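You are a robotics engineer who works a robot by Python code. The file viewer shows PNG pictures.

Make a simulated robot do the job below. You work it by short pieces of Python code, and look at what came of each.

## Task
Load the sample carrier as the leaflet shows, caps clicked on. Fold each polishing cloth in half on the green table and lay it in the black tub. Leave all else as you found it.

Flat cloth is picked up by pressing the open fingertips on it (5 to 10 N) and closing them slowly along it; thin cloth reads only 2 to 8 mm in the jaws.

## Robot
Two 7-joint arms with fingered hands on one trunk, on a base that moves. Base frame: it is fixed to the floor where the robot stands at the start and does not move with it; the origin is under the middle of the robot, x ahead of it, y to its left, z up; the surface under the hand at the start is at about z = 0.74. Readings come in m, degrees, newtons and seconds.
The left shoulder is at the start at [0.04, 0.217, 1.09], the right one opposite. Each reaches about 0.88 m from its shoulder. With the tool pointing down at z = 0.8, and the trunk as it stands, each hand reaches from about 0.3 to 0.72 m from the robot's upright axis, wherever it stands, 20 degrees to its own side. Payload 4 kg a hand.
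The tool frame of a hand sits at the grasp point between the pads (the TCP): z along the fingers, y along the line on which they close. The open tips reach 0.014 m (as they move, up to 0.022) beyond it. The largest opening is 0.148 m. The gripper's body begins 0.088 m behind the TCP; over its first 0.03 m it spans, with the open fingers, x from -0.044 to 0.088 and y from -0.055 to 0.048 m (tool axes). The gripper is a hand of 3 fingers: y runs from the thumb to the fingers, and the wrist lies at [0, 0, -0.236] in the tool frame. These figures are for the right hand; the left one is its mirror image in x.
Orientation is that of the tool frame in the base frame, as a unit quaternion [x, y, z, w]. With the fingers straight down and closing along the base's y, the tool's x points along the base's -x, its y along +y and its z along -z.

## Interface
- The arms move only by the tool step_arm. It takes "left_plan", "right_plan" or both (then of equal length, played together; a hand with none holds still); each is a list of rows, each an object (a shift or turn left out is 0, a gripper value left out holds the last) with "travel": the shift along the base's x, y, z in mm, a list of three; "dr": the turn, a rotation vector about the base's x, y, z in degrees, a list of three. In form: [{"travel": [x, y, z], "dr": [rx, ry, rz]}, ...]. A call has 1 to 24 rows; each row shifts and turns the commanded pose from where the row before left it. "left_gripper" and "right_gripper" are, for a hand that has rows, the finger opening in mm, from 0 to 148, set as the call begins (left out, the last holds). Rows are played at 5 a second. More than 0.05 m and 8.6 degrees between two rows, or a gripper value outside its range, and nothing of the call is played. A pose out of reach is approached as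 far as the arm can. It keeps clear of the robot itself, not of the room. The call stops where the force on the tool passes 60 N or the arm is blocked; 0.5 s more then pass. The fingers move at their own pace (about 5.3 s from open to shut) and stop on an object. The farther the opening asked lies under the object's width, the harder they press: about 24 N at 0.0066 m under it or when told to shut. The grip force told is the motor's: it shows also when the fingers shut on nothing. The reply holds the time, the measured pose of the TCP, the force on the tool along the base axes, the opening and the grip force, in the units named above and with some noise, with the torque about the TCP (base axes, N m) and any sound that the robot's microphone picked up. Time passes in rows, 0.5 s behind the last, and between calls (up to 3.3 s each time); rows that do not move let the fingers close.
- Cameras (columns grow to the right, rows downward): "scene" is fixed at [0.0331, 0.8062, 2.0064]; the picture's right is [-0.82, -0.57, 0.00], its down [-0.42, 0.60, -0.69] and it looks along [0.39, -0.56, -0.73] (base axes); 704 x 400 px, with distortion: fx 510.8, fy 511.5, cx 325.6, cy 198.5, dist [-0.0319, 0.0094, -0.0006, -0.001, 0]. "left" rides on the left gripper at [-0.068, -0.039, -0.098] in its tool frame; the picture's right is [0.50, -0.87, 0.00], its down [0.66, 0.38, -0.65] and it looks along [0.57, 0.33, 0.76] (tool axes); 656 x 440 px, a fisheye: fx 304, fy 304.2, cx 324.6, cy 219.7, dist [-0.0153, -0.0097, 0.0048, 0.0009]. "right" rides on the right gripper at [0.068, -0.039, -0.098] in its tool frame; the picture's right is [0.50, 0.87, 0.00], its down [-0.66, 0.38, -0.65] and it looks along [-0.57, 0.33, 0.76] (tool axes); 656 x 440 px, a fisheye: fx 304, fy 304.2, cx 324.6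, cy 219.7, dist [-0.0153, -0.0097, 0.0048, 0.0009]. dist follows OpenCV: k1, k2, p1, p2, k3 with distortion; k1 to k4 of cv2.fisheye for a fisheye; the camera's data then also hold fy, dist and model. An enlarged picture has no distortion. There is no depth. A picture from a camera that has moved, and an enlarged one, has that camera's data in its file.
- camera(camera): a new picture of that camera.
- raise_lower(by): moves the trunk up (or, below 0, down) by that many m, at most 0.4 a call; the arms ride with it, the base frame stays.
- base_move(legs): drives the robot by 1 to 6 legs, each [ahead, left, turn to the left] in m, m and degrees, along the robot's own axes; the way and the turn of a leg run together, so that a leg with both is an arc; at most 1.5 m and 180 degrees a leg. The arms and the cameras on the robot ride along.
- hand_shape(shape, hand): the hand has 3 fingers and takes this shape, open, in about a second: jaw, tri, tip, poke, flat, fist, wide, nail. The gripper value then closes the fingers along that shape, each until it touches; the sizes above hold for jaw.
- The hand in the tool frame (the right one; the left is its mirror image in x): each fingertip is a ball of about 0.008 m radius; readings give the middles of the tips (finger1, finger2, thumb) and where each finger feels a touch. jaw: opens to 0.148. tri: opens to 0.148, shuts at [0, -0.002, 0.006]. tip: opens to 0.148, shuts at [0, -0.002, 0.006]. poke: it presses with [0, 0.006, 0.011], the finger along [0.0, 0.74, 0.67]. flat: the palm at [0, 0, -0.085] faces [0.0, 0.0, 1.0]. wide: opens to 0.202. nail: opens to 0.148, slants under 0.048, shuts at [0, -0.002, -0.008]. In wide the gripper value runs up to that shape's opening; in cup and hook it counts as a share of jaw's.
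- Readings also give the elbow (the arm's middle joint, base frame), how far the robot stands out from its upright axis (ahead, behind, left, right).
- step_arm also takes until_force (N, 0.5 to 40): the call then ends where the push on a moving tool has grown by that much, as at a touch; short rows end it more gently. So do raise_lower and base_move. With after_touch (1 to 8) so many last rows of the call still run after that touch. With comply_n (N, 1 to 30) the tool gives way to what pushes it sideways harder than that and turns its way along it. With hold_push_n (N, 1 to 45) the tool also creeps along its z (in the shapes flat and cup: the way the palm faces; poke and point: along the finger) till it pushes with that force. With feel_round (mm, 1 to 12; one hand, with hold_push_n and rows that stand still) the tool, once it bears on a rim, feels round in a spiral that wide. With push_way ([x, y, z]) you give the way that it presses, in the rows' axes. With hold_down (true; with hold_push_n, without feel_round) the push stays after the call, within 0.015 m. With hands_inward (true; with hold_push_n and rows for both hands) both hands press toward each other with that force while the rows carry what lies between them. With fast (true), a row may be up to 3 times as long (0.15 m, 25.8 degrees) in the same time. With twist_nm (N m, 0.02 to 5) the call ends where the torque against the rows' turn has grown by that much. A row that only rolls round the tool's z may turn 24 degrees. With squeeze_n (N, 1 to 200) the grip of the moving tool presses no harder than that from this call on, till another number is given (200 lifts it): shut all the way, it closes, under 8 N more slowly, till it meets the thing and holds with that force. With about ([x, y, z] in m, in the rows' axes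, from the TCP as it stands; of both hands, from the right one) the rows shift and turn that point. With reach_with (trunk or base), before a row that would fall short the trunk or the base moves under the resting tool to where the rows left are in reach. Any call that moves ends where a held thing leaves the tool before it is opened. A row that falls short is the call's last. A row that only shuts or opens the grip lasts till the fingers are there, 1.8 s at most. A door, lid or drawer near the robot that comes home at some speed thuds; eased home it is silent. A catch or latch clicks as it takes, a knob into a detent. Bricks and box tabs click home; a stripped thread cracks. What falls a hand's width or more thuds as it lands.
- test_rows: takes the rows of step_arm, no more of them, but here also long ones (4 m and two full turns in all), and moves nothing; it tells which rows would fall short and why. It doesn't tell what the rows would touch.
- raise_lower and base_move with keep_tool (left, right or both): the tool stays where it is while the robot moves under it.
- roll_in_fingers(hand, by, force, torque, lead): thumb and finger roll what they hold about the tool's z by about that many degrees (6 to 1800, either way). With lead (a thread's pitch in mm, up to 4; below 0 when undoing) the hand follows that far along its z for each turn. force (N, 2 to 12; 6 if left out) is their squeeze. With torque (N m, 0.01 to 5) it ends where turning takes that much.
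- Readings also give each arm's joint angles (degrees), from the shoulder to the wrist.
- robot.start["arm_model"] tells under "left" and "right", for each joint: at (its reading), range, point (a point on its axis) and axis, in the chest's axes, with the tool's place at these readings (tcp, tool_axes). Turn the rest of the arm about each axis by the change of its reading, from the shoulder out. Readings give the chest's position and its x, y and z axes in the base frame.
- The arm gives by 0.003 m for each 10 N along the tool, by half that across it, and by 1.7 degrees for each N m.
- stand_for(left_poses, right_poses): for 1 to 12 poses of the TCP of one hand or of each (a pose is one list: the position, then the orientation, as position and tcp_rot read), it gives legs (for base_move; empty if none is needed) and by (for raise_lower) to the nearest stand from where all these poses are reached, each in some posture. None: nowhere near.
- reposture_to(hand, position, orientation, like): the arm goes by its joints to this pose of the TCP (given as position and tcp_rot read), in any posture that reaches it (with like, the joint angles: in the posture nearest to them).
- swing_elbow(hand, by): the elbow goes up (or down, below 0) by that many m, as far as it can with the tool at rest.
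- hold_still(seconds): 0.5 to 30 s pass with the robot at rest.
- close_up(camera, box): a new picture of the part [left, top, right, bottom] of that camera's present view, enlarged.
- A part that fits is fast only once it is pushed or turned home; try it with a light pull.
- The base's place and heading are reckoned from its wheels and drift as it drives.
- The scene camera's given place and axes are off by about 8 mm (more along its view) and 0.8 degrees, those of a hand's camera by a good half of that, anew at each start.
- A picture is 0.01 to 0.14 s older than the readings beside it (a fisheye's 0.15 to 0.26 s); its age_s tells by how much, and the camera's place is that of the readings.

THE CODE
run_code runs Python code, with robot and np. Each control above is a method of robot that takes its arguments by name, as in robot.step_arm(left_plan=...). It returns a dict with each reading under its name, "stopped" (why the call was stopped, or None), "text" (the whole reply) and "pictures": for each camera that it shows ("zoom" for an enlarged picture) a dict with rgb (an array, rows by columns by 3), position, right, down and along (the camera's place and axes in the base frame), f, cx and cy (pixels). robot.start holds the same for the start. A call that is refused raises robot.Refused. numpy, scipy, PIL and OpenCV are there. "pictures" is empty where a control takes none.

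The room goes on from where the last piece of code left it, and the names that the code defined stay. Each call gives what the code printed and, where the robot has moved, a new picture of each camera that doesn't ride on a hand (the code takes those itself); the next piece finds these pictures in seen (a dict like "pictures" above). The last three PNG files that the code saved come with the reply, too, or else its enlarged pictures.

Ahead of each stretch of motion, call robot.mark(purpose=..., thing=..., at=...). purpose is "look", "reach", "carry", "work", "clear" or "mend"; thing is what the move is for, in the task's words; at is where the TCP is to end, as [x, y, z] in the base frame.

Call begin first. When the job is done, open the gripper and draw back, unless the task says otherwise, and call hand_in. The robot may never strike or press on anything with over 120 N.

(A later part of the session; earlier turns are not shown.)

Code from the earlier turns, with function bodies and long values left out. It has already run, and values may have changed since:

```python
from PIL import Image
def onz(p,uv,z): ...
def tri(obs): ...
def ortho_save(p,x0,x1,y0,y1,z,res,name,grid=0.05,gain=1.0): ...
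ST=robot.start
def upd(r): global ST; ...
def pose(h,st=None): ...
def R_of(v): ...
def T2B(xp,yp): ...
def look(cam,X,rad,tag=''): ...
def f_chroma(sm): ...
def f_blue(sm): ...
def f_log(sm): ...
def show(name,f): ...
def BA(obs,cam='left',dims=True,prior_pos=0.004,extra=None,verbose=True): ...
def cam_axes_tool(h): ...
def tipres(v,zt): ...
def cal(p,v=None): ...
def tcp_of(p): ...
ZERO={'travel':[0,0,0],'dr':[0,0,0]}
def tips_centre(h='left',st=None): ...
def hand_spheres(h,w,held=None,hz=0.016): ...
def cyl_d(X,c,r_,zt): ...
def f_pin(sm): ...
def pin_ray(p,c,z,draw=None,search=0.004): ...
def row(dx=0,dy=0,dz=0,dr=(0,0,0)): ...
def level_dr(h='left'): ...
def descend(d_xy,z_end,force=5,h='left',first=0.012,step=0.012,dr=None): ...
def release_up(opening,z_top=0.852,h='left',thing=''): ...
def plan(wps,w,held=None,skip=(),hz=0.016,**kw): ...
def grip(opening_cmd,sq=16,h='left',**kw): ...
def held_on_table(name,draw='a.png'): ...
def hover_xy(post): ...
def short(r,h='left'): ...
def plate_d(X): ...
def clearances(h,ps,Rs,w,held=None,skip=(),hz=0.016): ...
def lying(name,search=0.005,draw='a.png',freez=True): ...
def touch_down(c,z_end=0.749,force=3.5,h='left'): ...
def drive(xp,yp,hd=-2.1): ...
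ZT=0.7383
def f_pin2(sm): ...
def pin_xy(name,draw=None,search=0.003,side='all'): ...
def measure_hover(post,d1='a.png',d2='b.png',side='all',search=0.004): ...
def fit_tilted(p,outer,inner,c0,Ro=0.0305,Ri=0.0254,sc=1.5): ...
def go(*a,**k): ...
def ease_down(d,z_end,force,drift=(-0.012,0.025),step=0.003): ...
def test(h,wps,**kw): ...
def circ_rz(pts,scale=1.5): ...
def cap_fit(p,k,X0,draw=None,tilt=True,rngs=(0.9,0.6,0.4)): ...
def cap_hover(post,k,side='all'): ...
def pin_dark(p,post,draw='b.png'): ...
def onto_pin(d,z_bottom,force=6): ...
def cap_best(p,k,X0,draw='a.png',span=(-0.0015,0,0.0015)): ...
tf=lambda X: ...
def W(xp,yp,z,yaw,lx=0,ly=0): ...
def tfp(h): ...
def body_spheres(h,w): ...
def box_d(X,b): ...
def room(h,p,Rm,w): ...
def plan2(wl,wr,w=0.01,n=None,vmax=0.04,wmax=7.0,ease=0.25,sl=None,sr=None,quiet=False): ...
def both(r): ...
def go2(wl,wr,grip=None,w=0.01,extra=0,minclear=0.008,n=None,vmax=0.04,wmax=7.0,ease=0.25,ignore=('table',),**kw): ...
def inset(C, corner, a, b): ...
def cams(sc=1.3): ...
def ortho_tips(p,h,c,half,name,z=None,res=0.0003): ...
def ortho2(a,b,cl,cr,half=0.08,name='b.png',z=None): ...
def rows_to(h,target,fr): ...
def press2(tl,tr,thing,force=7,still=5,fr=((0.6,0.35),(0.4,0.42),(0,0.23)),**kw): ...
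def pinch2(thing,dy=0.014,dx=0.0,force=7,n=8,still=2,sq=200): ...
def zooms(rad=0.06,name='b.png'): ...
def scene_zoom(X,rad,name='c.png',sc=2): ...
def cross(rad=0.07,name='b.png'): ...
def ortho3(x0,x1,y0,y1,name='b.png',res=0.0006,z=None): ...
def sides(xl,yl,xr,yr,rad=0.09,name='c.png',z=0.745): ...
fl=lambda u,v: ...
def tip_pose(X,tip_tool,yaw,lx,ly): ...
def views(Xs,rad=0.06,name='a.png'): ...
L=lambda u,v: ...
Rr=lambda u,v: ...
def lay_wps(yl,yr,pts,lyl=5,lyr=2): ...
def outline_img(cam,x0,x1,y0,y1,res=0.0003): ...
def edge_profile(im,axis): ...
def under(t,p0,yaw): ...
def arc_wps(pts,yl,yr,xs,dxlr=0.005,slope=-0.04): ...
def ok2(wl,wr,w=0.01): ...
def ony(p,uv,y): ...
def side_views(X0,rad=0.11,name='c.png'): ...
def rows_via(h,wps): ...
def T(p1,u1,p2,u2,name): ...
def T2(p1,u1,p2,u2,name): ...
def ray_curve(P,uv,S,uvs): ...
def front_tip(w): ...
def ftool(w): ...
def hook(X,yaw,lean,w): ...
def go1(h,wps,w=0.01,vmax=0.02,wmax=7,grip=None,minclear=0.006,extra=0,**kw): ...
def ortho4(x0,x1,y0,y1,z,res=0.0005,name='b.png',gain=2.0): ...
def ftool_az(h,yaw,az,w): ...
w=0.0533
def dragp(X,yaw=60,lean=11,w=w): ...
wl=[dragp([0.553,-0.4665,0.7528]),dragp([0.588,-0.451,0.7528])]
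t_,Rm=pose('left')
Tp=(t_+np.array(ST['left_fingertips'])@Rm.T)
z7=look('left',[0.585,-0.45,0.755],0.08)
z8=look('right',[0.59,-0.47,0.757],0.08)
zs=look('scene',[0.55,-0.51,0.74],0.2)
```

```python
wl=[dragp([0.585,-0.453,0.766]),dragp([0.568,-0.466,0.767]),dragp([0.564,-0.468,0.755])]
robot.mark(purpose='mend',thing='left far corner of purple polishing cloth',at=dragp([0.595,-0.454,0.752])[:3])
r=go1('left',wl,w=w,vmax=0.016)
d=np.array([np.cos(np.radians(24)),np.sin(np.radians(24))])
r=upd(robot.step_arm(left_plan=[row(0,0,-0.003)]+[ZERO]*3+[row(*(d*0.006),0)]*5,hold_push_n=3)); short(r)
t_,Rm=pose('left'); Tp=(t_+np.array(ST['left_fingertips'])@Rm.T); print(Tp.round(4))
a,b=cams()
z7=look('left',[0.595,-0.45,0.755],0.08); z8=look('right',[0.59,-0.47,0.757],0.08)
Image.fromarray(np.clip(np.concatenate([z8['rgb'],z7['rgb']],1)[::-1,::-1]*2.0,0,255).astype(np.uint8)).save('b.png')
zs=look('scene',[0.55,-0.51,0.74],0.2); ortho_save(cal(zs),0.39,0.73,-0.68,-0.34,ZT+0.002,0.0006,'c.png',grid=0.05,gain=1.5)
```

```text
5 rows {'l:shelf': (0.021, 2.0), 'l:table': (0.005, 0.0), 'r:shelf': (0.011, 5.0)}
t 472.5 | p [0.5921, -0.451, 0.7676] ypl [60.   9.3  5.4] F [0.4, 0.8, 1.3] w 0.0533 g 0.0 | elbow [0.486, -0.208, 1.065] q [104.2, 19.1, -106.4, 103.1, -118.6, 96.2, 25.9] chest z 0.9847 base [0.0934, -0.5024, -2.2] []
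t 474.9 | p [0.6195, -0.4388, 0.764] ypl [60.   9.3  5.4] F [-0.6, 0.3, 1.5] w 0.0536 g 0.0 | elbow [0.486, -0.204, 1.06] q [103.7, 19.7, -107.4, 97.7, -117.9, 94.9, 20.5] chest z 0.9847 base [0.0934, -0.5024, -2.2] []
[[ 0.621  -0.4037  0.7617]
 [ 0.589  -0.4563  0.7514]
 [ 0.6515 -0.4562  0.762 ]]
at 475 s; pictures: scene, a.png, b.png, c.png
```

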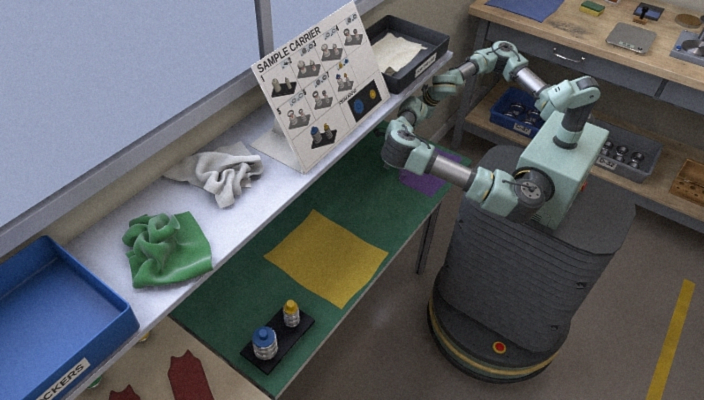

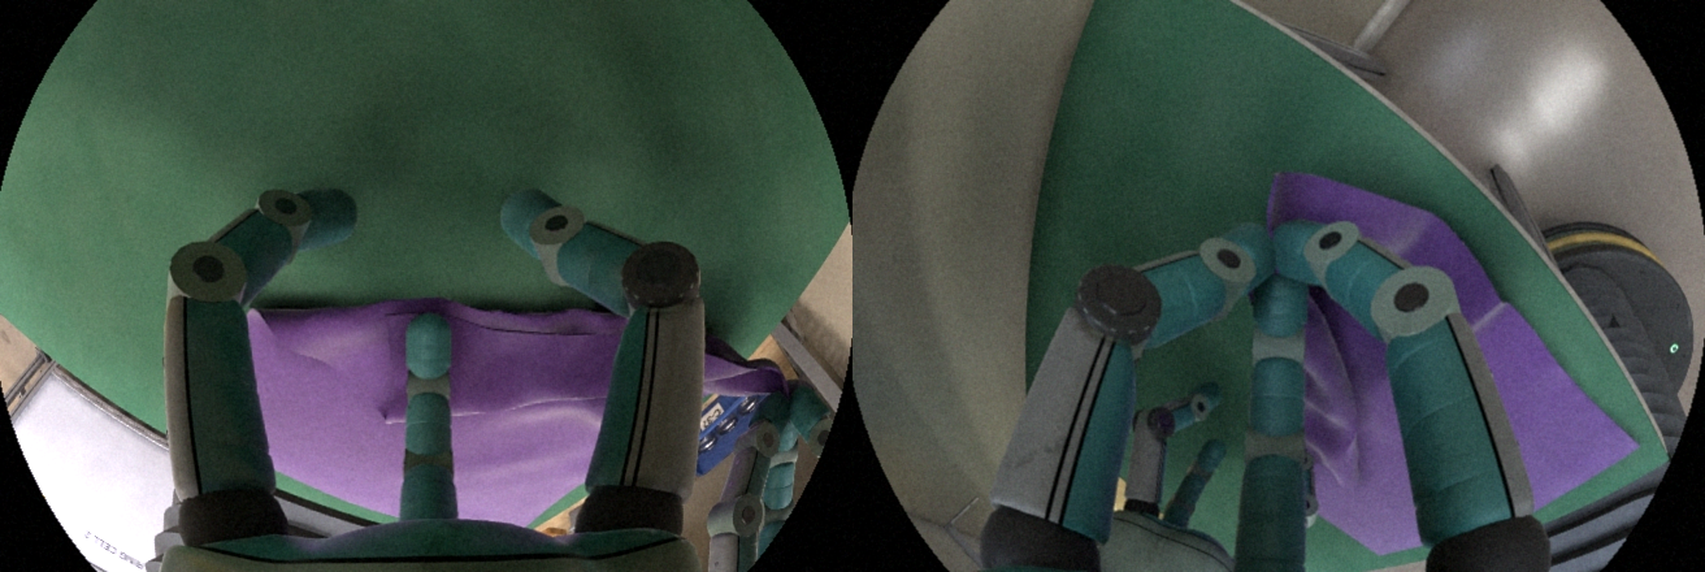

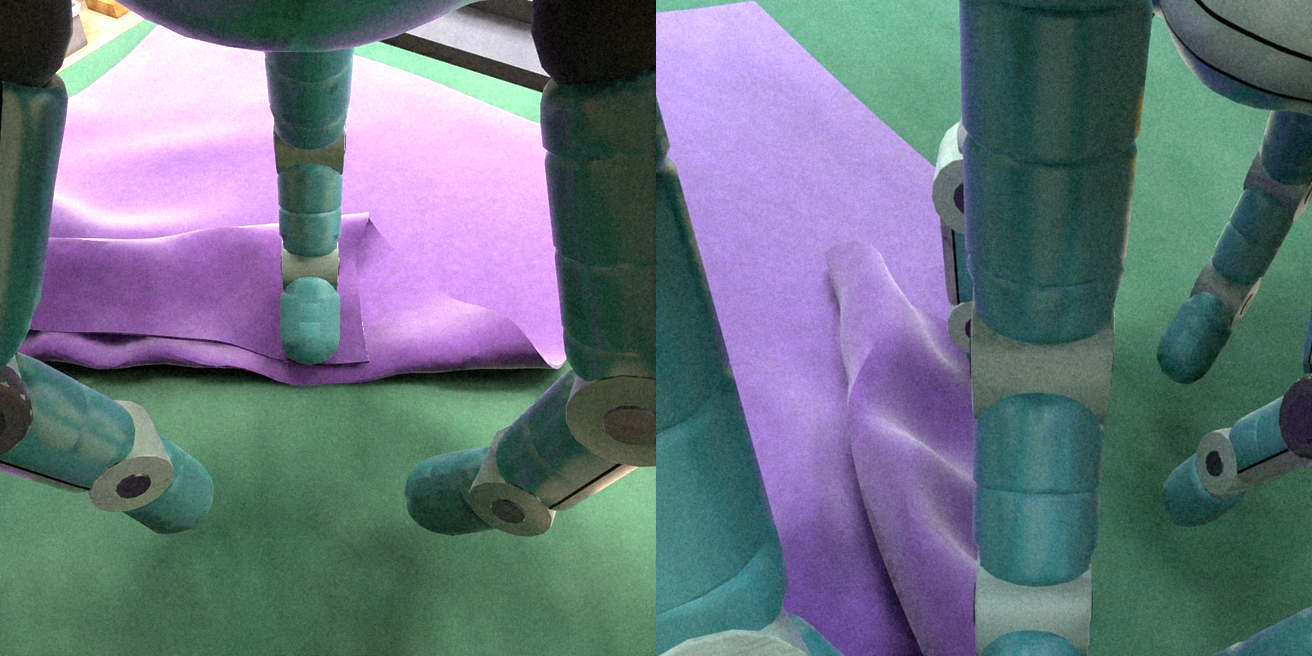

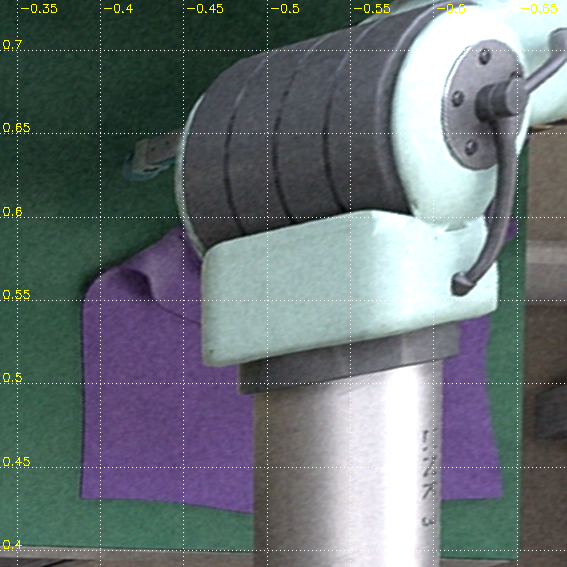

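```python
print('corner',onz(cal(z7),fl(369,361),0.745).round(4),'edge',onz(cal(z7),fl(270,355),0.744).round(4),'crease',onz(cal(z7),fl(315,385),0.744).round(4))
d=np.array([np.cos(np.radians(20)),np.sin(np.radians(20))])
robot.mark(purpose='mend',thing='left far corner of purple polishing cloth',at=[0.657,-0.425,0.762])
r=upd(robot.step_arm(left_plan=[ZERO]*2+[row(*(d*0.005),0)]*8,hold_push_n=5)); short(r)
t_,Rm=pose('left'); Tp=(t_+np.array(ST['left_fingertips'])@Rm.T); print(Tp.round(4))
a,b=cams()
z7=look('left',[0.625,-0.45,0.755],0.08); z8=look('right',[0.60,-0.47,0.757],0.08)
Image.fromarray(np.clip(np.concatenate([z8['rgb'],z7['rgb']],1)[::-1,::-1]*2.0,0,255).astype(np.uint8)).save('b.png')
zs=look('scene',[0.55,-0.51,0.74],0.2); ortho_save(cal(zs),0.39,0.73,-0.68,-0.34,ZT+0.002,0.0006,'c.png',grid=0.05,gain=1.5)
```

```text
corner [[ 0.5849 -0.4389  0.745 ]] edge [[ 0.5977 -0.4668  0.744 ]] crease [[ 0.6002 -0.4491  0.744 ]]
t 477.5 | p [0.657, -0.4254, 0.761] ypl [60.   9.   5.2] F [-2.8, 0.1, 5.2] w 0.0548 g 0.0 | elbow [0.487, -0.205, 1.054] q [102.7, 19.5, -108.2, 88.9, -116.2, 93.4, 12.4] chest z 0.9848 base [0.0934, -0.5024, -2.2] []
[[ 0.6585 -0.3903  0.7586]
 [ 0.6256 -0.4423  0.7493]
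 [ 0.689  -0.4429  0.7589]]
at 477 s; pictures: scene, a.png, b.png, c.png
```

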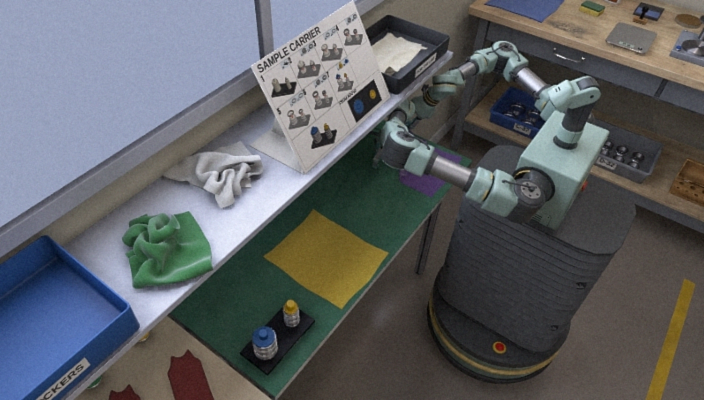

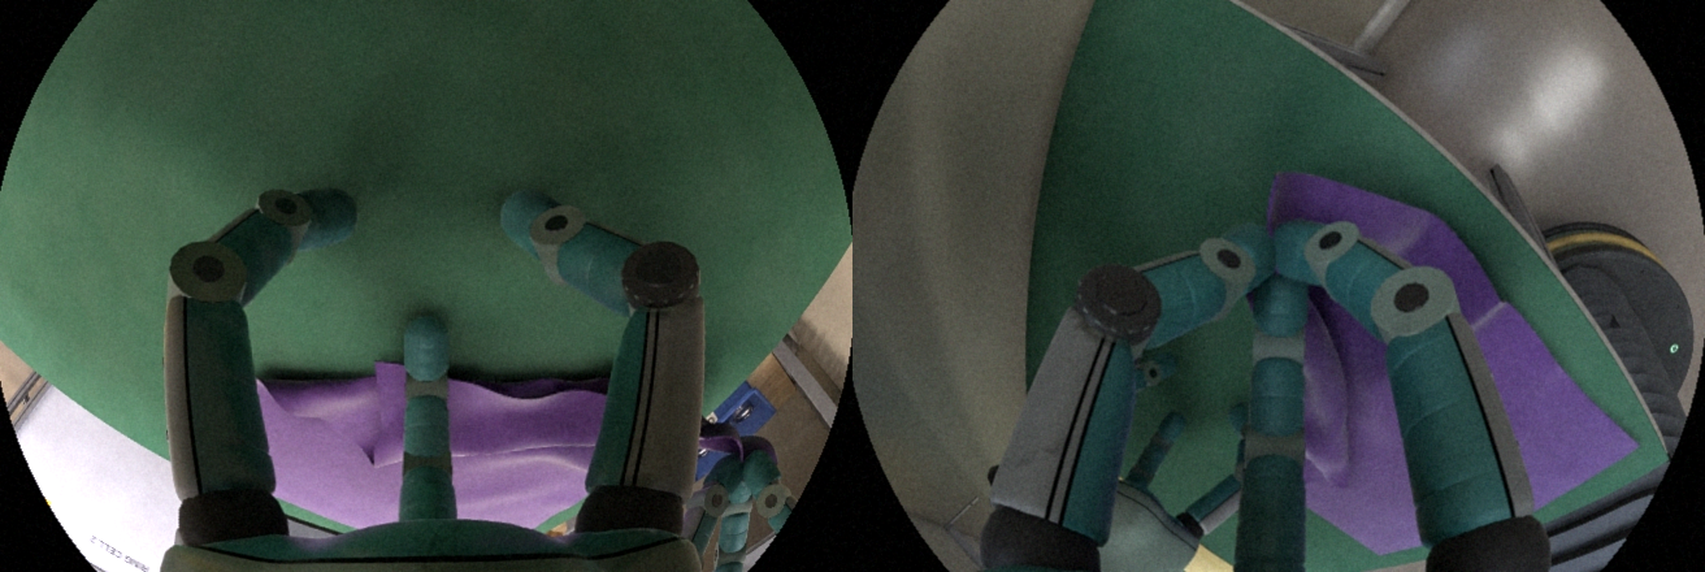

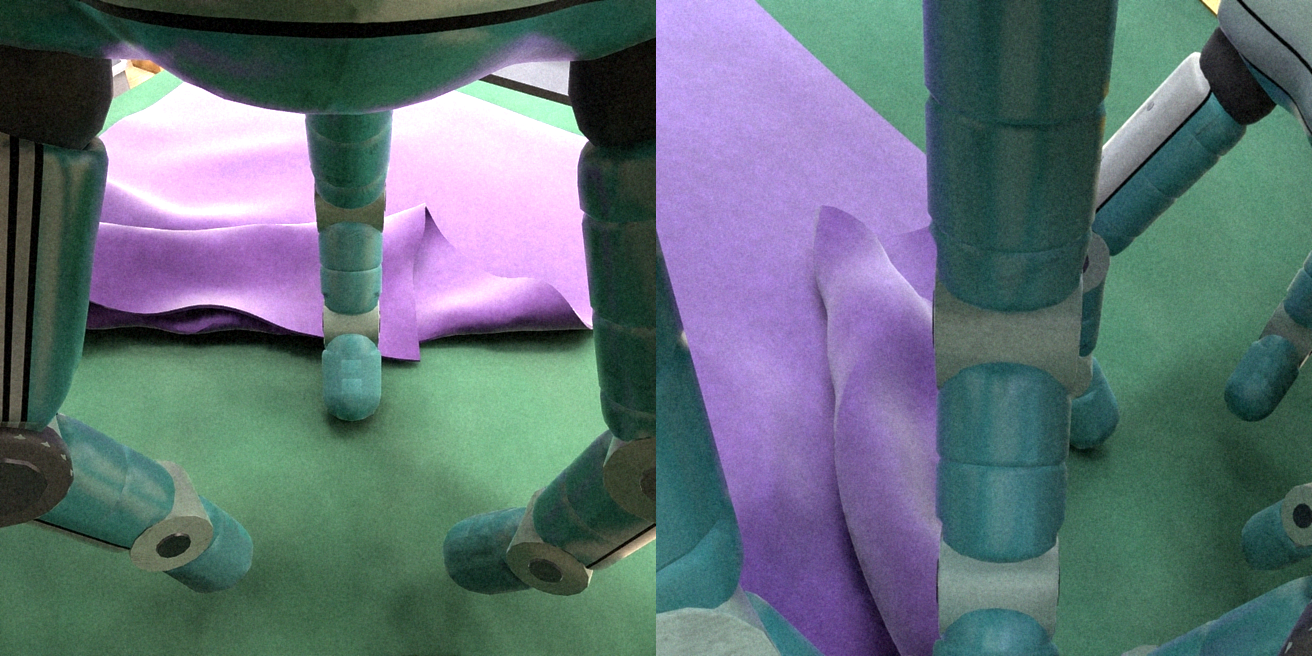

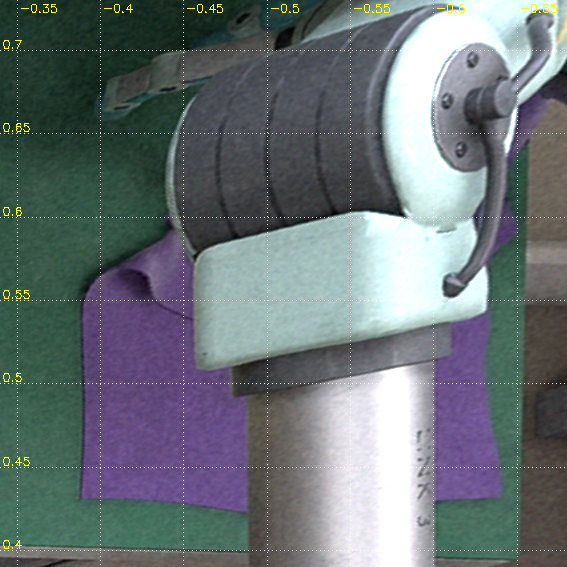

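```python
zs=scene_zoom([0.585,-0.43,0.745],0.06)
z9=look('left',[0.60,-0.44,0.748],0.04); Image.fromarray(np.clip(z9['rgb'][::-1,::-1]*1.8,0,255).astype(np.uint8)).save('a.png')
print(cal(z9)['position'])
for z in (0.741,0.745,0.75,0.755): print(z,onz(cal(z7),fl(420,360),z).round(4),'crease L',onz(cal(z7),fl(430,339),z).round(4),'edge',onz(cal(z7),fl(320,336),z).round(4),onz(cal(z7),fl(215,305),z).round(4))
```

```text
[ 0.7093 -0.3937  0.872 ]
0.741 [[ 0.5972 -0.4335  0.741 ]] crease L [[ 0.5869 -0.4347  0.741 ]] edge [[ 0.6048 -0.4683  0.741 ]] [[ 0.6109 -0.5092  0.741 ]]
0.745 [[ 0.6006 -0.4323  0.745 ]] crease L [[ 0.5906 -0.4335  0.745 ]] edge [[ 0.6079 -0.4661  0.745 ]] [[ 0.6139 -0.5057  0.745 ]]
0.75 [[ 0.6049 -0.4307  0.75  ]] crease L [[ 0.5953 -0.4319  0.75  ]] edge [[ 0.6119 -0.4632  0.75  ]] [[ 0.6177 -0.5013  0.75  ]]
0.755 [[ 0.6092 -0.4292  0.755 ]] crease L [[ 0.6    -0.4303  0.755 ]] edge [[ 0.6159 -0.4604  0.755 ]] [[ 0.6214 -0.4969  0.755 ]]
at 477 s; pictures: c.png, a.png
```

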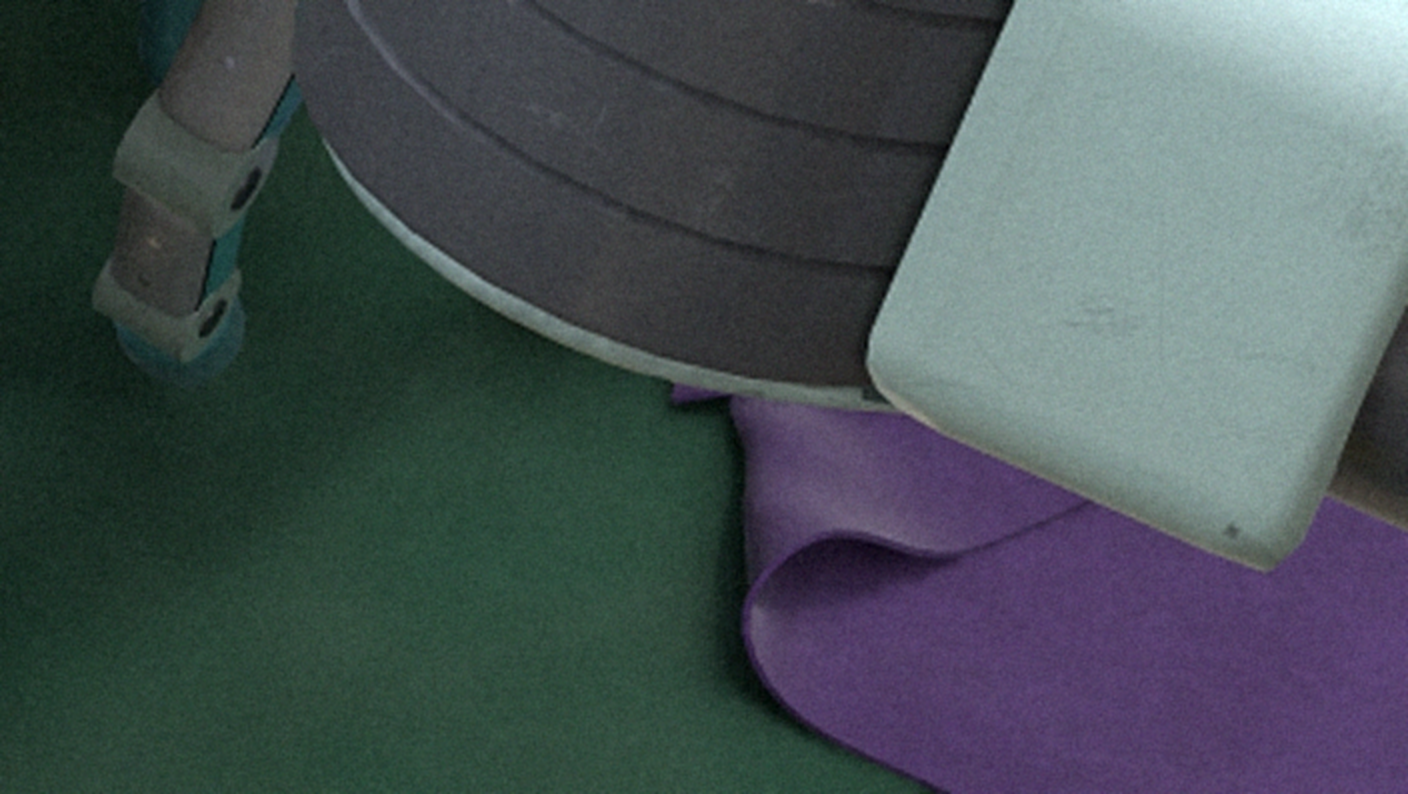

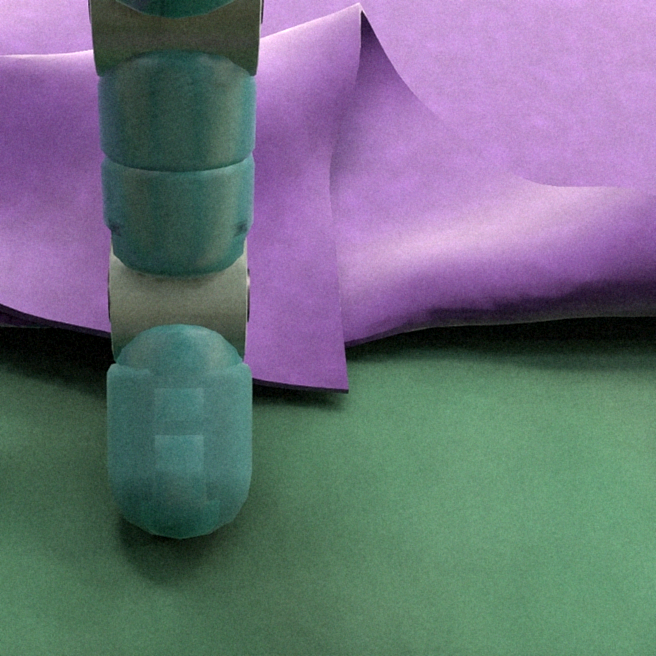

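```python
wl=[dragp([0.618,-0.445,0.764]),dragp([0.592,-0.455,0.770]),dragp([0.582,-0.459,0.757])]
robot.mark(purpose='mend',thing='left far corner of purple polishing cloth',at=dragp([0.64,-0.44,0.751])[:3])
r=go1('left',wl,w=w,vmax=0.018)
d=np.array([np.cos(np.radians(18)),np.sin(np.radians(18))])
r=upd(robot.step_arm(left_plan=[row(0,0,-0.005)]+[ZERO]*3+[row(*(d*0.007),0)]*8,hold_push_n=5)); short(r)
t_,Rm=pose('left'); Tp=(t_+np.array(ST['left_fingertips'])@Rm.T); print(Tp.round(4))
a,b=cams()
z7=look('left',[0.625,-0.45,0.755],0.08); z8=look('right',[0.61,-0.47,0.757],0.08)
Image.fromarray(np.clip(np.concatenate([z8['rgb'],z7['rgb']],1)[::-1,::-1]*1.8,0,255).astype(np.uint8)).save('b.png')
zs=look('scene',[0.55,-0.51,0.74],0.2); ortho_save(cal(zs),0.39,0.73,-0.68,-0.34,ZT+0.002,0.0006,'c.png',grid=0.05,gain=1.5)
```

```text
5 rows {'l:shelf': (0.018, 3.0), 'l:table': (0.002, 0.0), 'r:shelf': (0.01, 0.0)}
t 479.0 | p [0.6115, -0.4431, 0.7684] ypl [59.8  9.7  5.7] F [0.2, 0.6, 1.1] w 0.0533 g 0.0 | elbow [0.485, -0.206, 1.065] q [104.4, 19.3, -107.3, 99.5, -118.2, 95.5, 22.1] chest z 0.9847 base [0.0934, -0.5024, -2.2] []
t 481.9 | p [0.665, -0.4253, 0.7623] ypl [59.9  9.5  5.6] F [-1.5, -0.2, 3.2] w 0.054 g 0.0 | elbow [0.488, -0.21, 1.055] q [102.9, 18.8, -108.6, 87.2, -116.1, 93.4, 11.3] chest z 0.9848 base [0.0934, -0.5024, -2.2] []
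[[ 0.6666 -0.3902  0.7601]
 [ 0.6346 -0.4432  0.7496]
 [ 0.697  -0.4428  0.7603]]
at 482 s; pictures: scene, a.png, b.png, c.png
```

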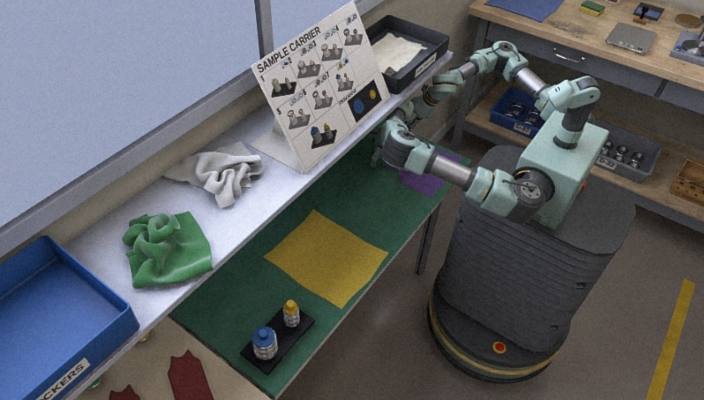

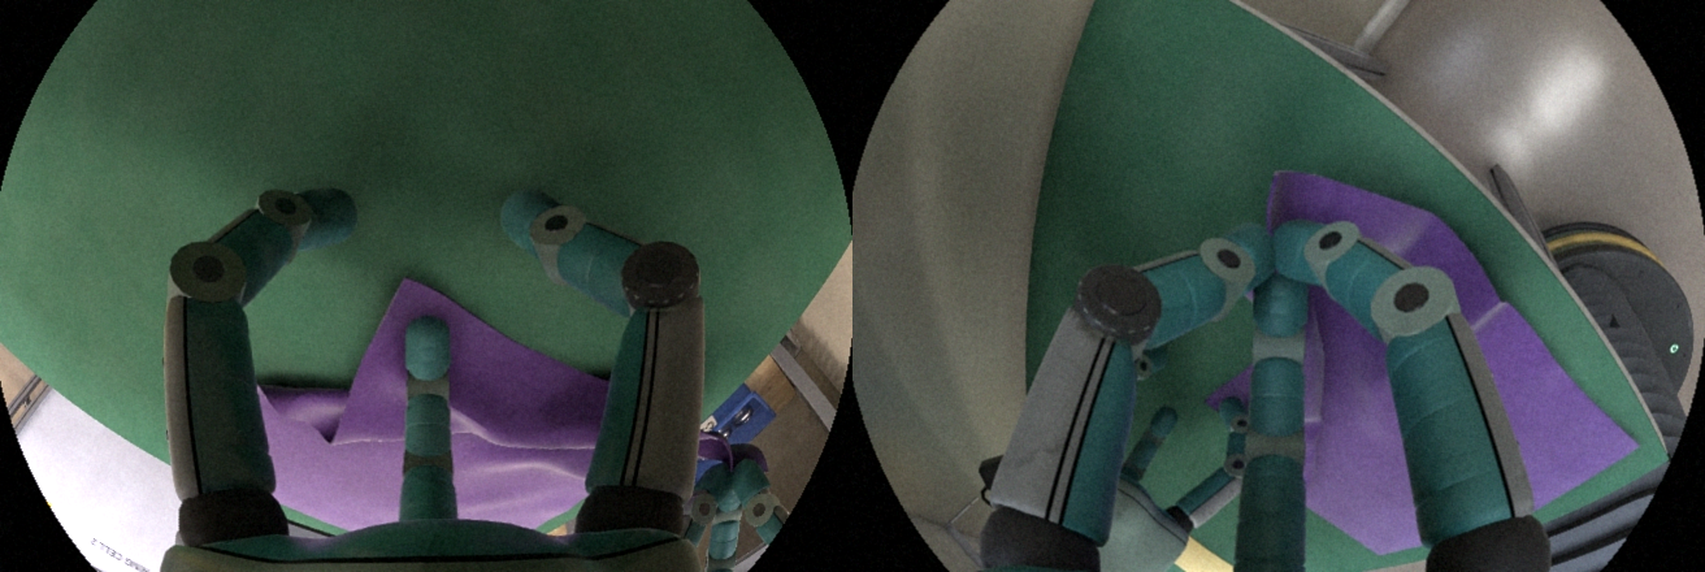

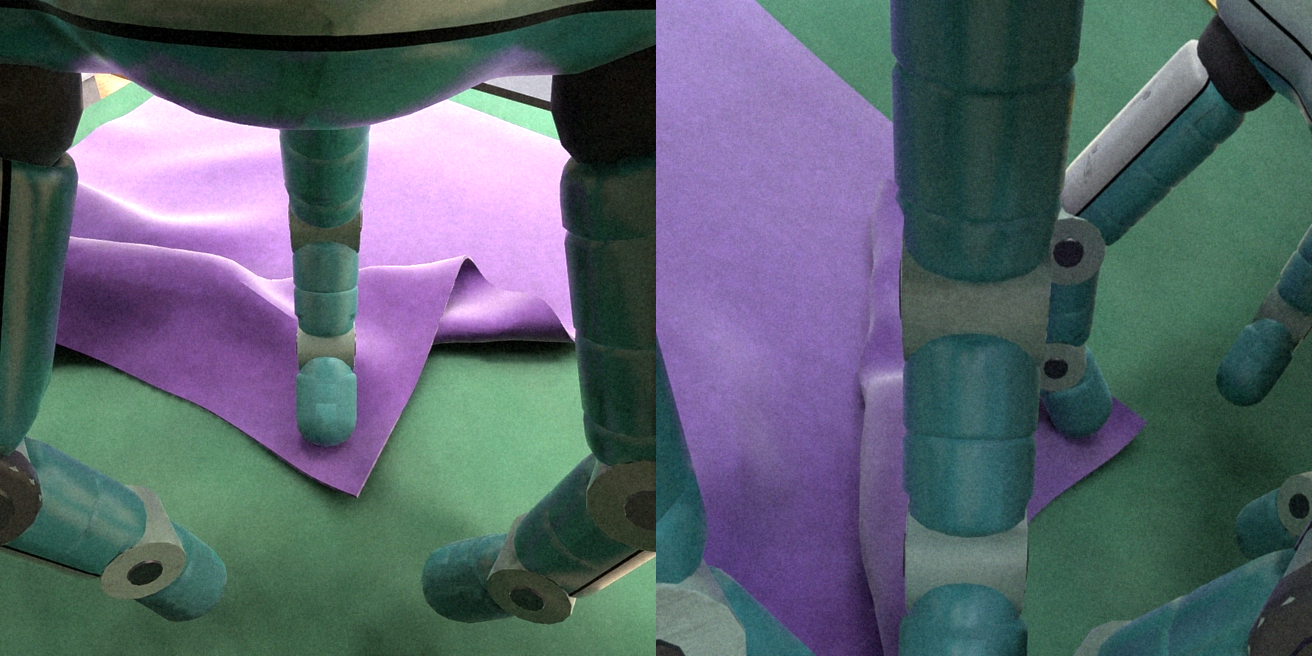

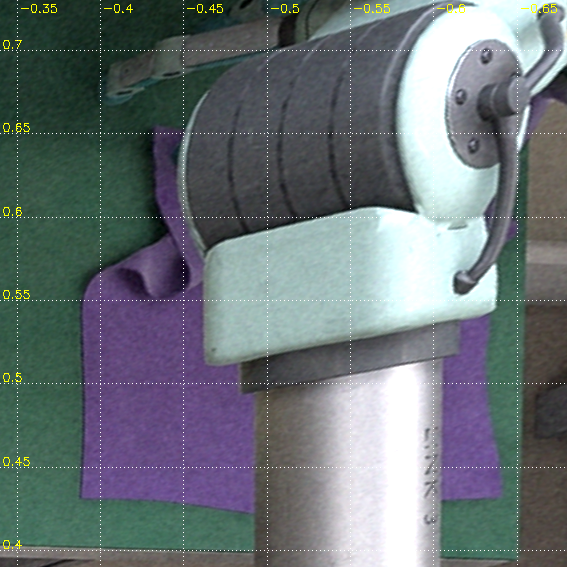

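```python
D=np.array([0.700,-0.418])-Tp[1,:2]; n=8
rows=[row(*(D/n),0)]*n
print(robot.test_rows(left_plan=rows)['text'])
robot.mark(purpose='mend',thing='left far corner of purple polishing cloth',at=[*(pose('left')[0][:2]+D),0.762])
r=upd(robot.step_arm(left_plan=rows,hold_push_n=4.5)); short(r)
t_,Rm=pose('left'); Tp=(t_+np.array(ST['left_fingertips'])@Rm.T); print(Tp.round(4))
a,b=cams()
ortho3(0.40,0.76,-0.68,-0.34,res=0.0007)
```

```text
every row is in reach
left fingertips at the last pose, as now bent (base frame): [[0.733, -0.365, 0.76], [0.701, -0.418, 0.749], [0.763, -0.418, 0.759]]
t 484.0 | p [0.7312, -0.4006, 0.7613] ypl [59.9  9.5  5.6] F [-1.6, 0.3, 2.6] w 0.054 g 0.0 | elbow [0.494, -0.227, 1.043] q [100.8, 15.9, -109.7, 68.6, -112.7, 92.1, -3.9] chest z 0.9848 base [0.0934, -0.5024, -2.2] []
[[ 0.7328 -0.3655  0.7591]
 [ 0.7017 -0.4179  0.7481]
 [ 0.7632 -0.4181  0.7593]]
at 484 s; pictures: scene, a.png, b.png
```

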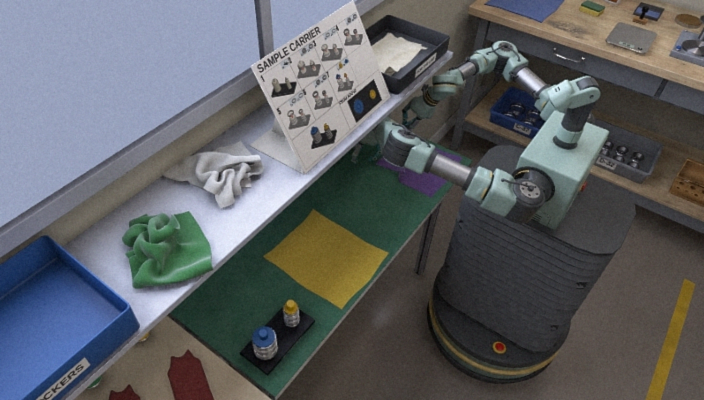

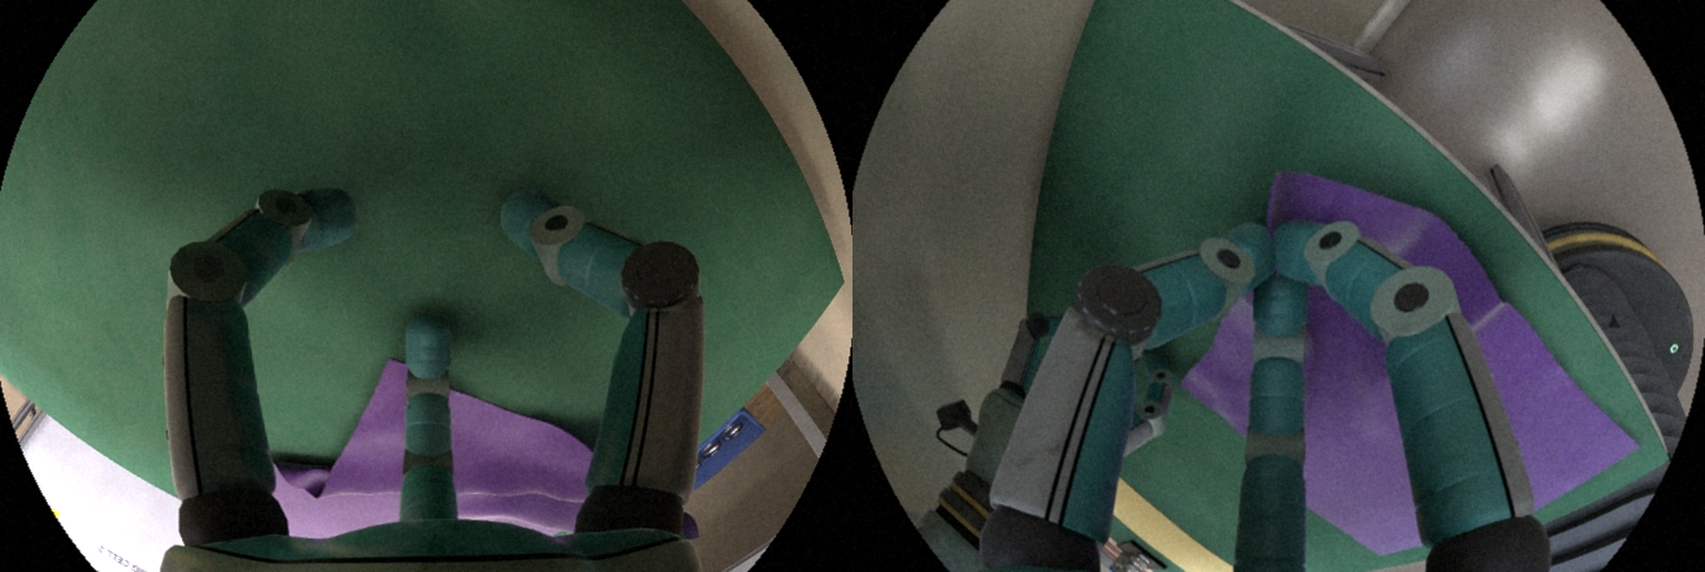

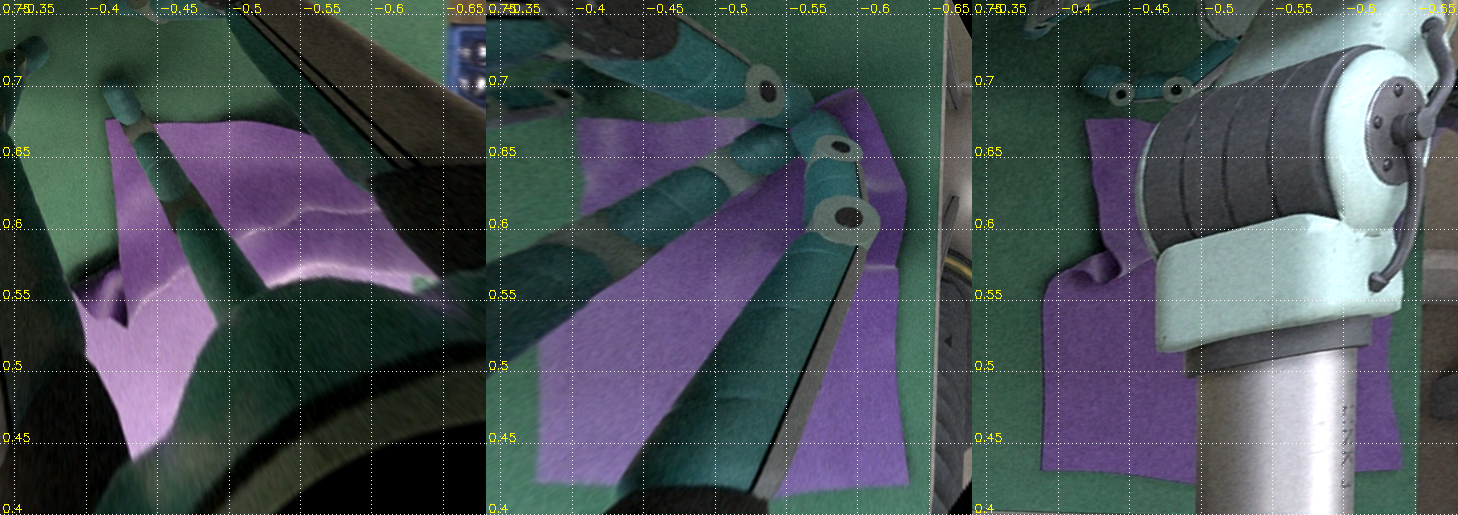

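```python
wl=[[0.722,-0.408,0.772,64,8,4],[0.690,-0.440,0.776,80,4,1],[0.673,-0.456,0.768,89,1,0]]
robot.mark(purpose='reach',thing='left far corner of purple polishing cloth',at=[0.672,-0.457,0.757])
r=go1('left',wl,w=0.046,vmax=0.025,wmax=8,grip=44)
t_,Rm=pose('left'); Tp=(t_+np.array(ST['left_fingertips'])@Rm.T); print(Tp.round(4))
a,b=cams(); Image.fromarray(ortho_tips(look('left',[0.665,-0.455,0.745],0.08),'left',[0.665,-0.455],0.07,'b.png',res=0.0002)).save('b.png')
cr,cl=cross(0.06,'c.png')
```

```text
6 rows {'l:shelf': (0.021, 4.0), 'l:table': (0.002, 0.0), 'r:shelf': (0.011, 6.0), 'hands': (0.035, 6.0)}
t 485.7 | p [0.6735, -0.4559, 0.7672] ypl [89.4  1.3  0.3] F [-0.5, 1.0, 0.4] w 0.044 g 0.1 | elbow [0.496, -0.235, 1.038] q [99.5, 14.8, -103.4, 73.7, -109.6, 98.1, 28.7] chest z 0.9847 base [0.0934, -0.5024, -2.2] []
[[ 0.6604 -0.4299  0.7613]
 [ 0.6583 -0.4818  0.7601]
 [ 0.7035 -0.4563  0.762 ]]
at 486 s; pictures: scene, a.png, b.png, c.png
```

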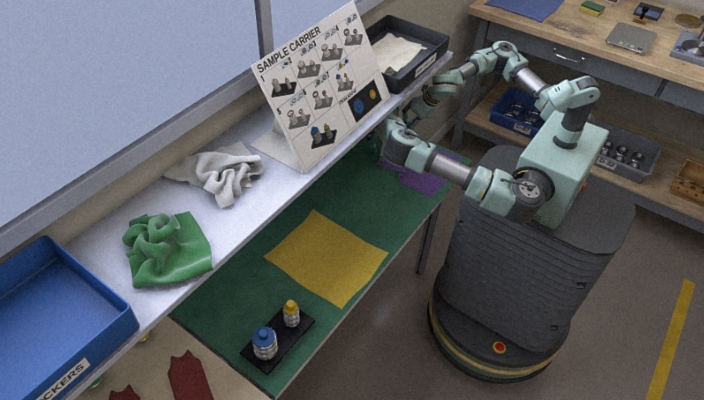

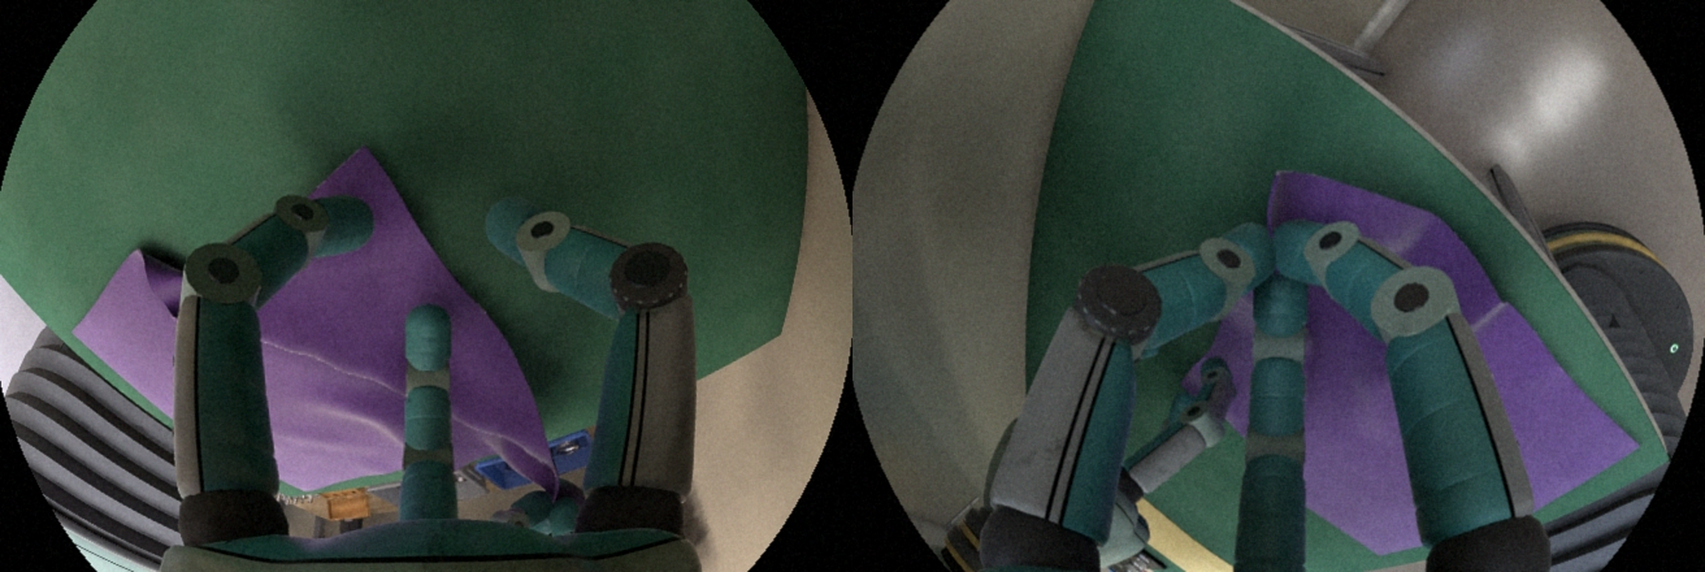

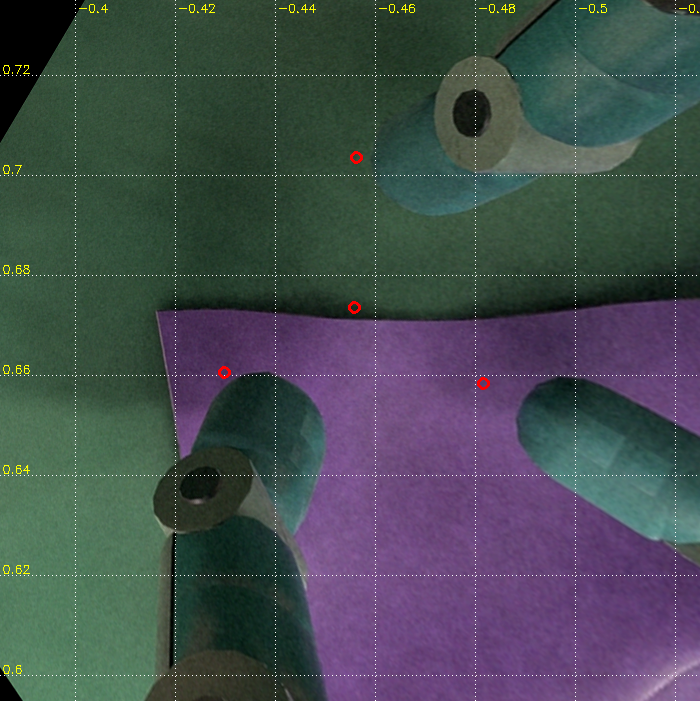

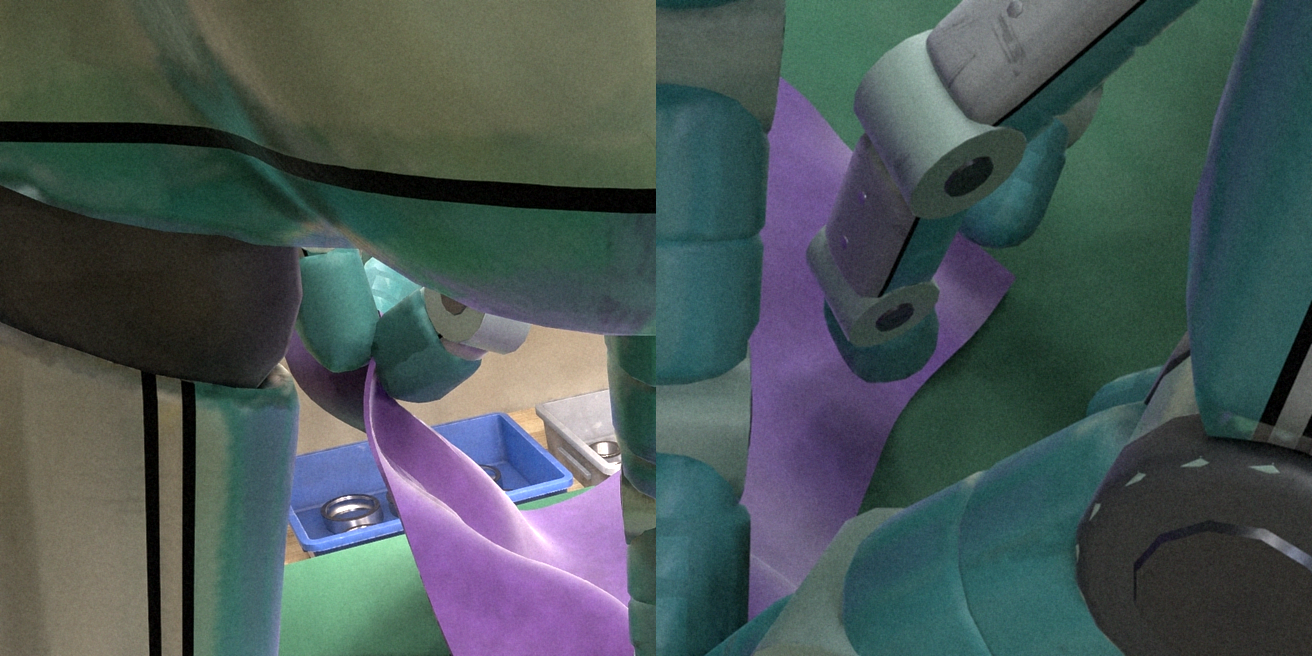

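```python
robot.mark(purpose='work',thing='left far corner of purple polishing cloth',at=[0.668,-0.467,0.756])
r=upd(robot.step_arm(left_plan=rows_to('left',[0.668,-0.4575,0.7575,90,1,0],((0.7,0.5),(0.3,0.5)))+[ZERO]*3,hold_push_n=6)); short(r)
r=upd(robot.step_arm(left_plan=[row(0,-0.0014,0)]*5+[ZERO],hold_push_n=6,left_gripper=16,squeeze_n=18)); short(r)
t_,Rm=pose('left'); Tp=(t_+np.array(ST['left_fingertips'])@Rm.T); print(Tp.round(4))
a,b=cams(); zl=look('left',pose('left')[0]-[0,0,0.01],0.045); zr=look('right',pose('left')[0]-[0,0,0.01],0.045)
Image.fromarray(np.clip(np.concatenate([zr['rgb'],zl['rgb']],1)[::-1,::-1]*2.0,0,255).astype(np.uint8)).save('b.png')
```

```text
t 487.0 | p [0.6685, -0.4575, 0.7554] ypl [89.8  1.  -0. ] F [1.3, 1.0, 5.2] w 0.0448 g 0.1 | elbow [0.497, -0.233, 1.03] q [98.2, 15.1, -103.3, 74.8, -109.9, 97.0, 30.6] chest z 0.9848 base [0.0934, -0.5024, -2.2] []
t 488.8 | p [0.6676, -0.465, 0.7535] ypl [89.8  0.9  0.1] F [-1.1, 1.4, 2.6] w 0.0152 g 4.7 | elbow [0.498, -0.24, 1.029] q [97.9, 14.1, -103.2, 74.2, -110.0, 97.0, 31.0] chest z 0.9848 base [0.0934, -0.5024, -2.2] []
[[ 0.6641 -0.4578  0.7516]
 [ 0.6624 -0.4741  0.7509]
 [ 0.6761 -0.4653  0.7505]]
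at 489 s; pictures: scene, a.png, b.png
```

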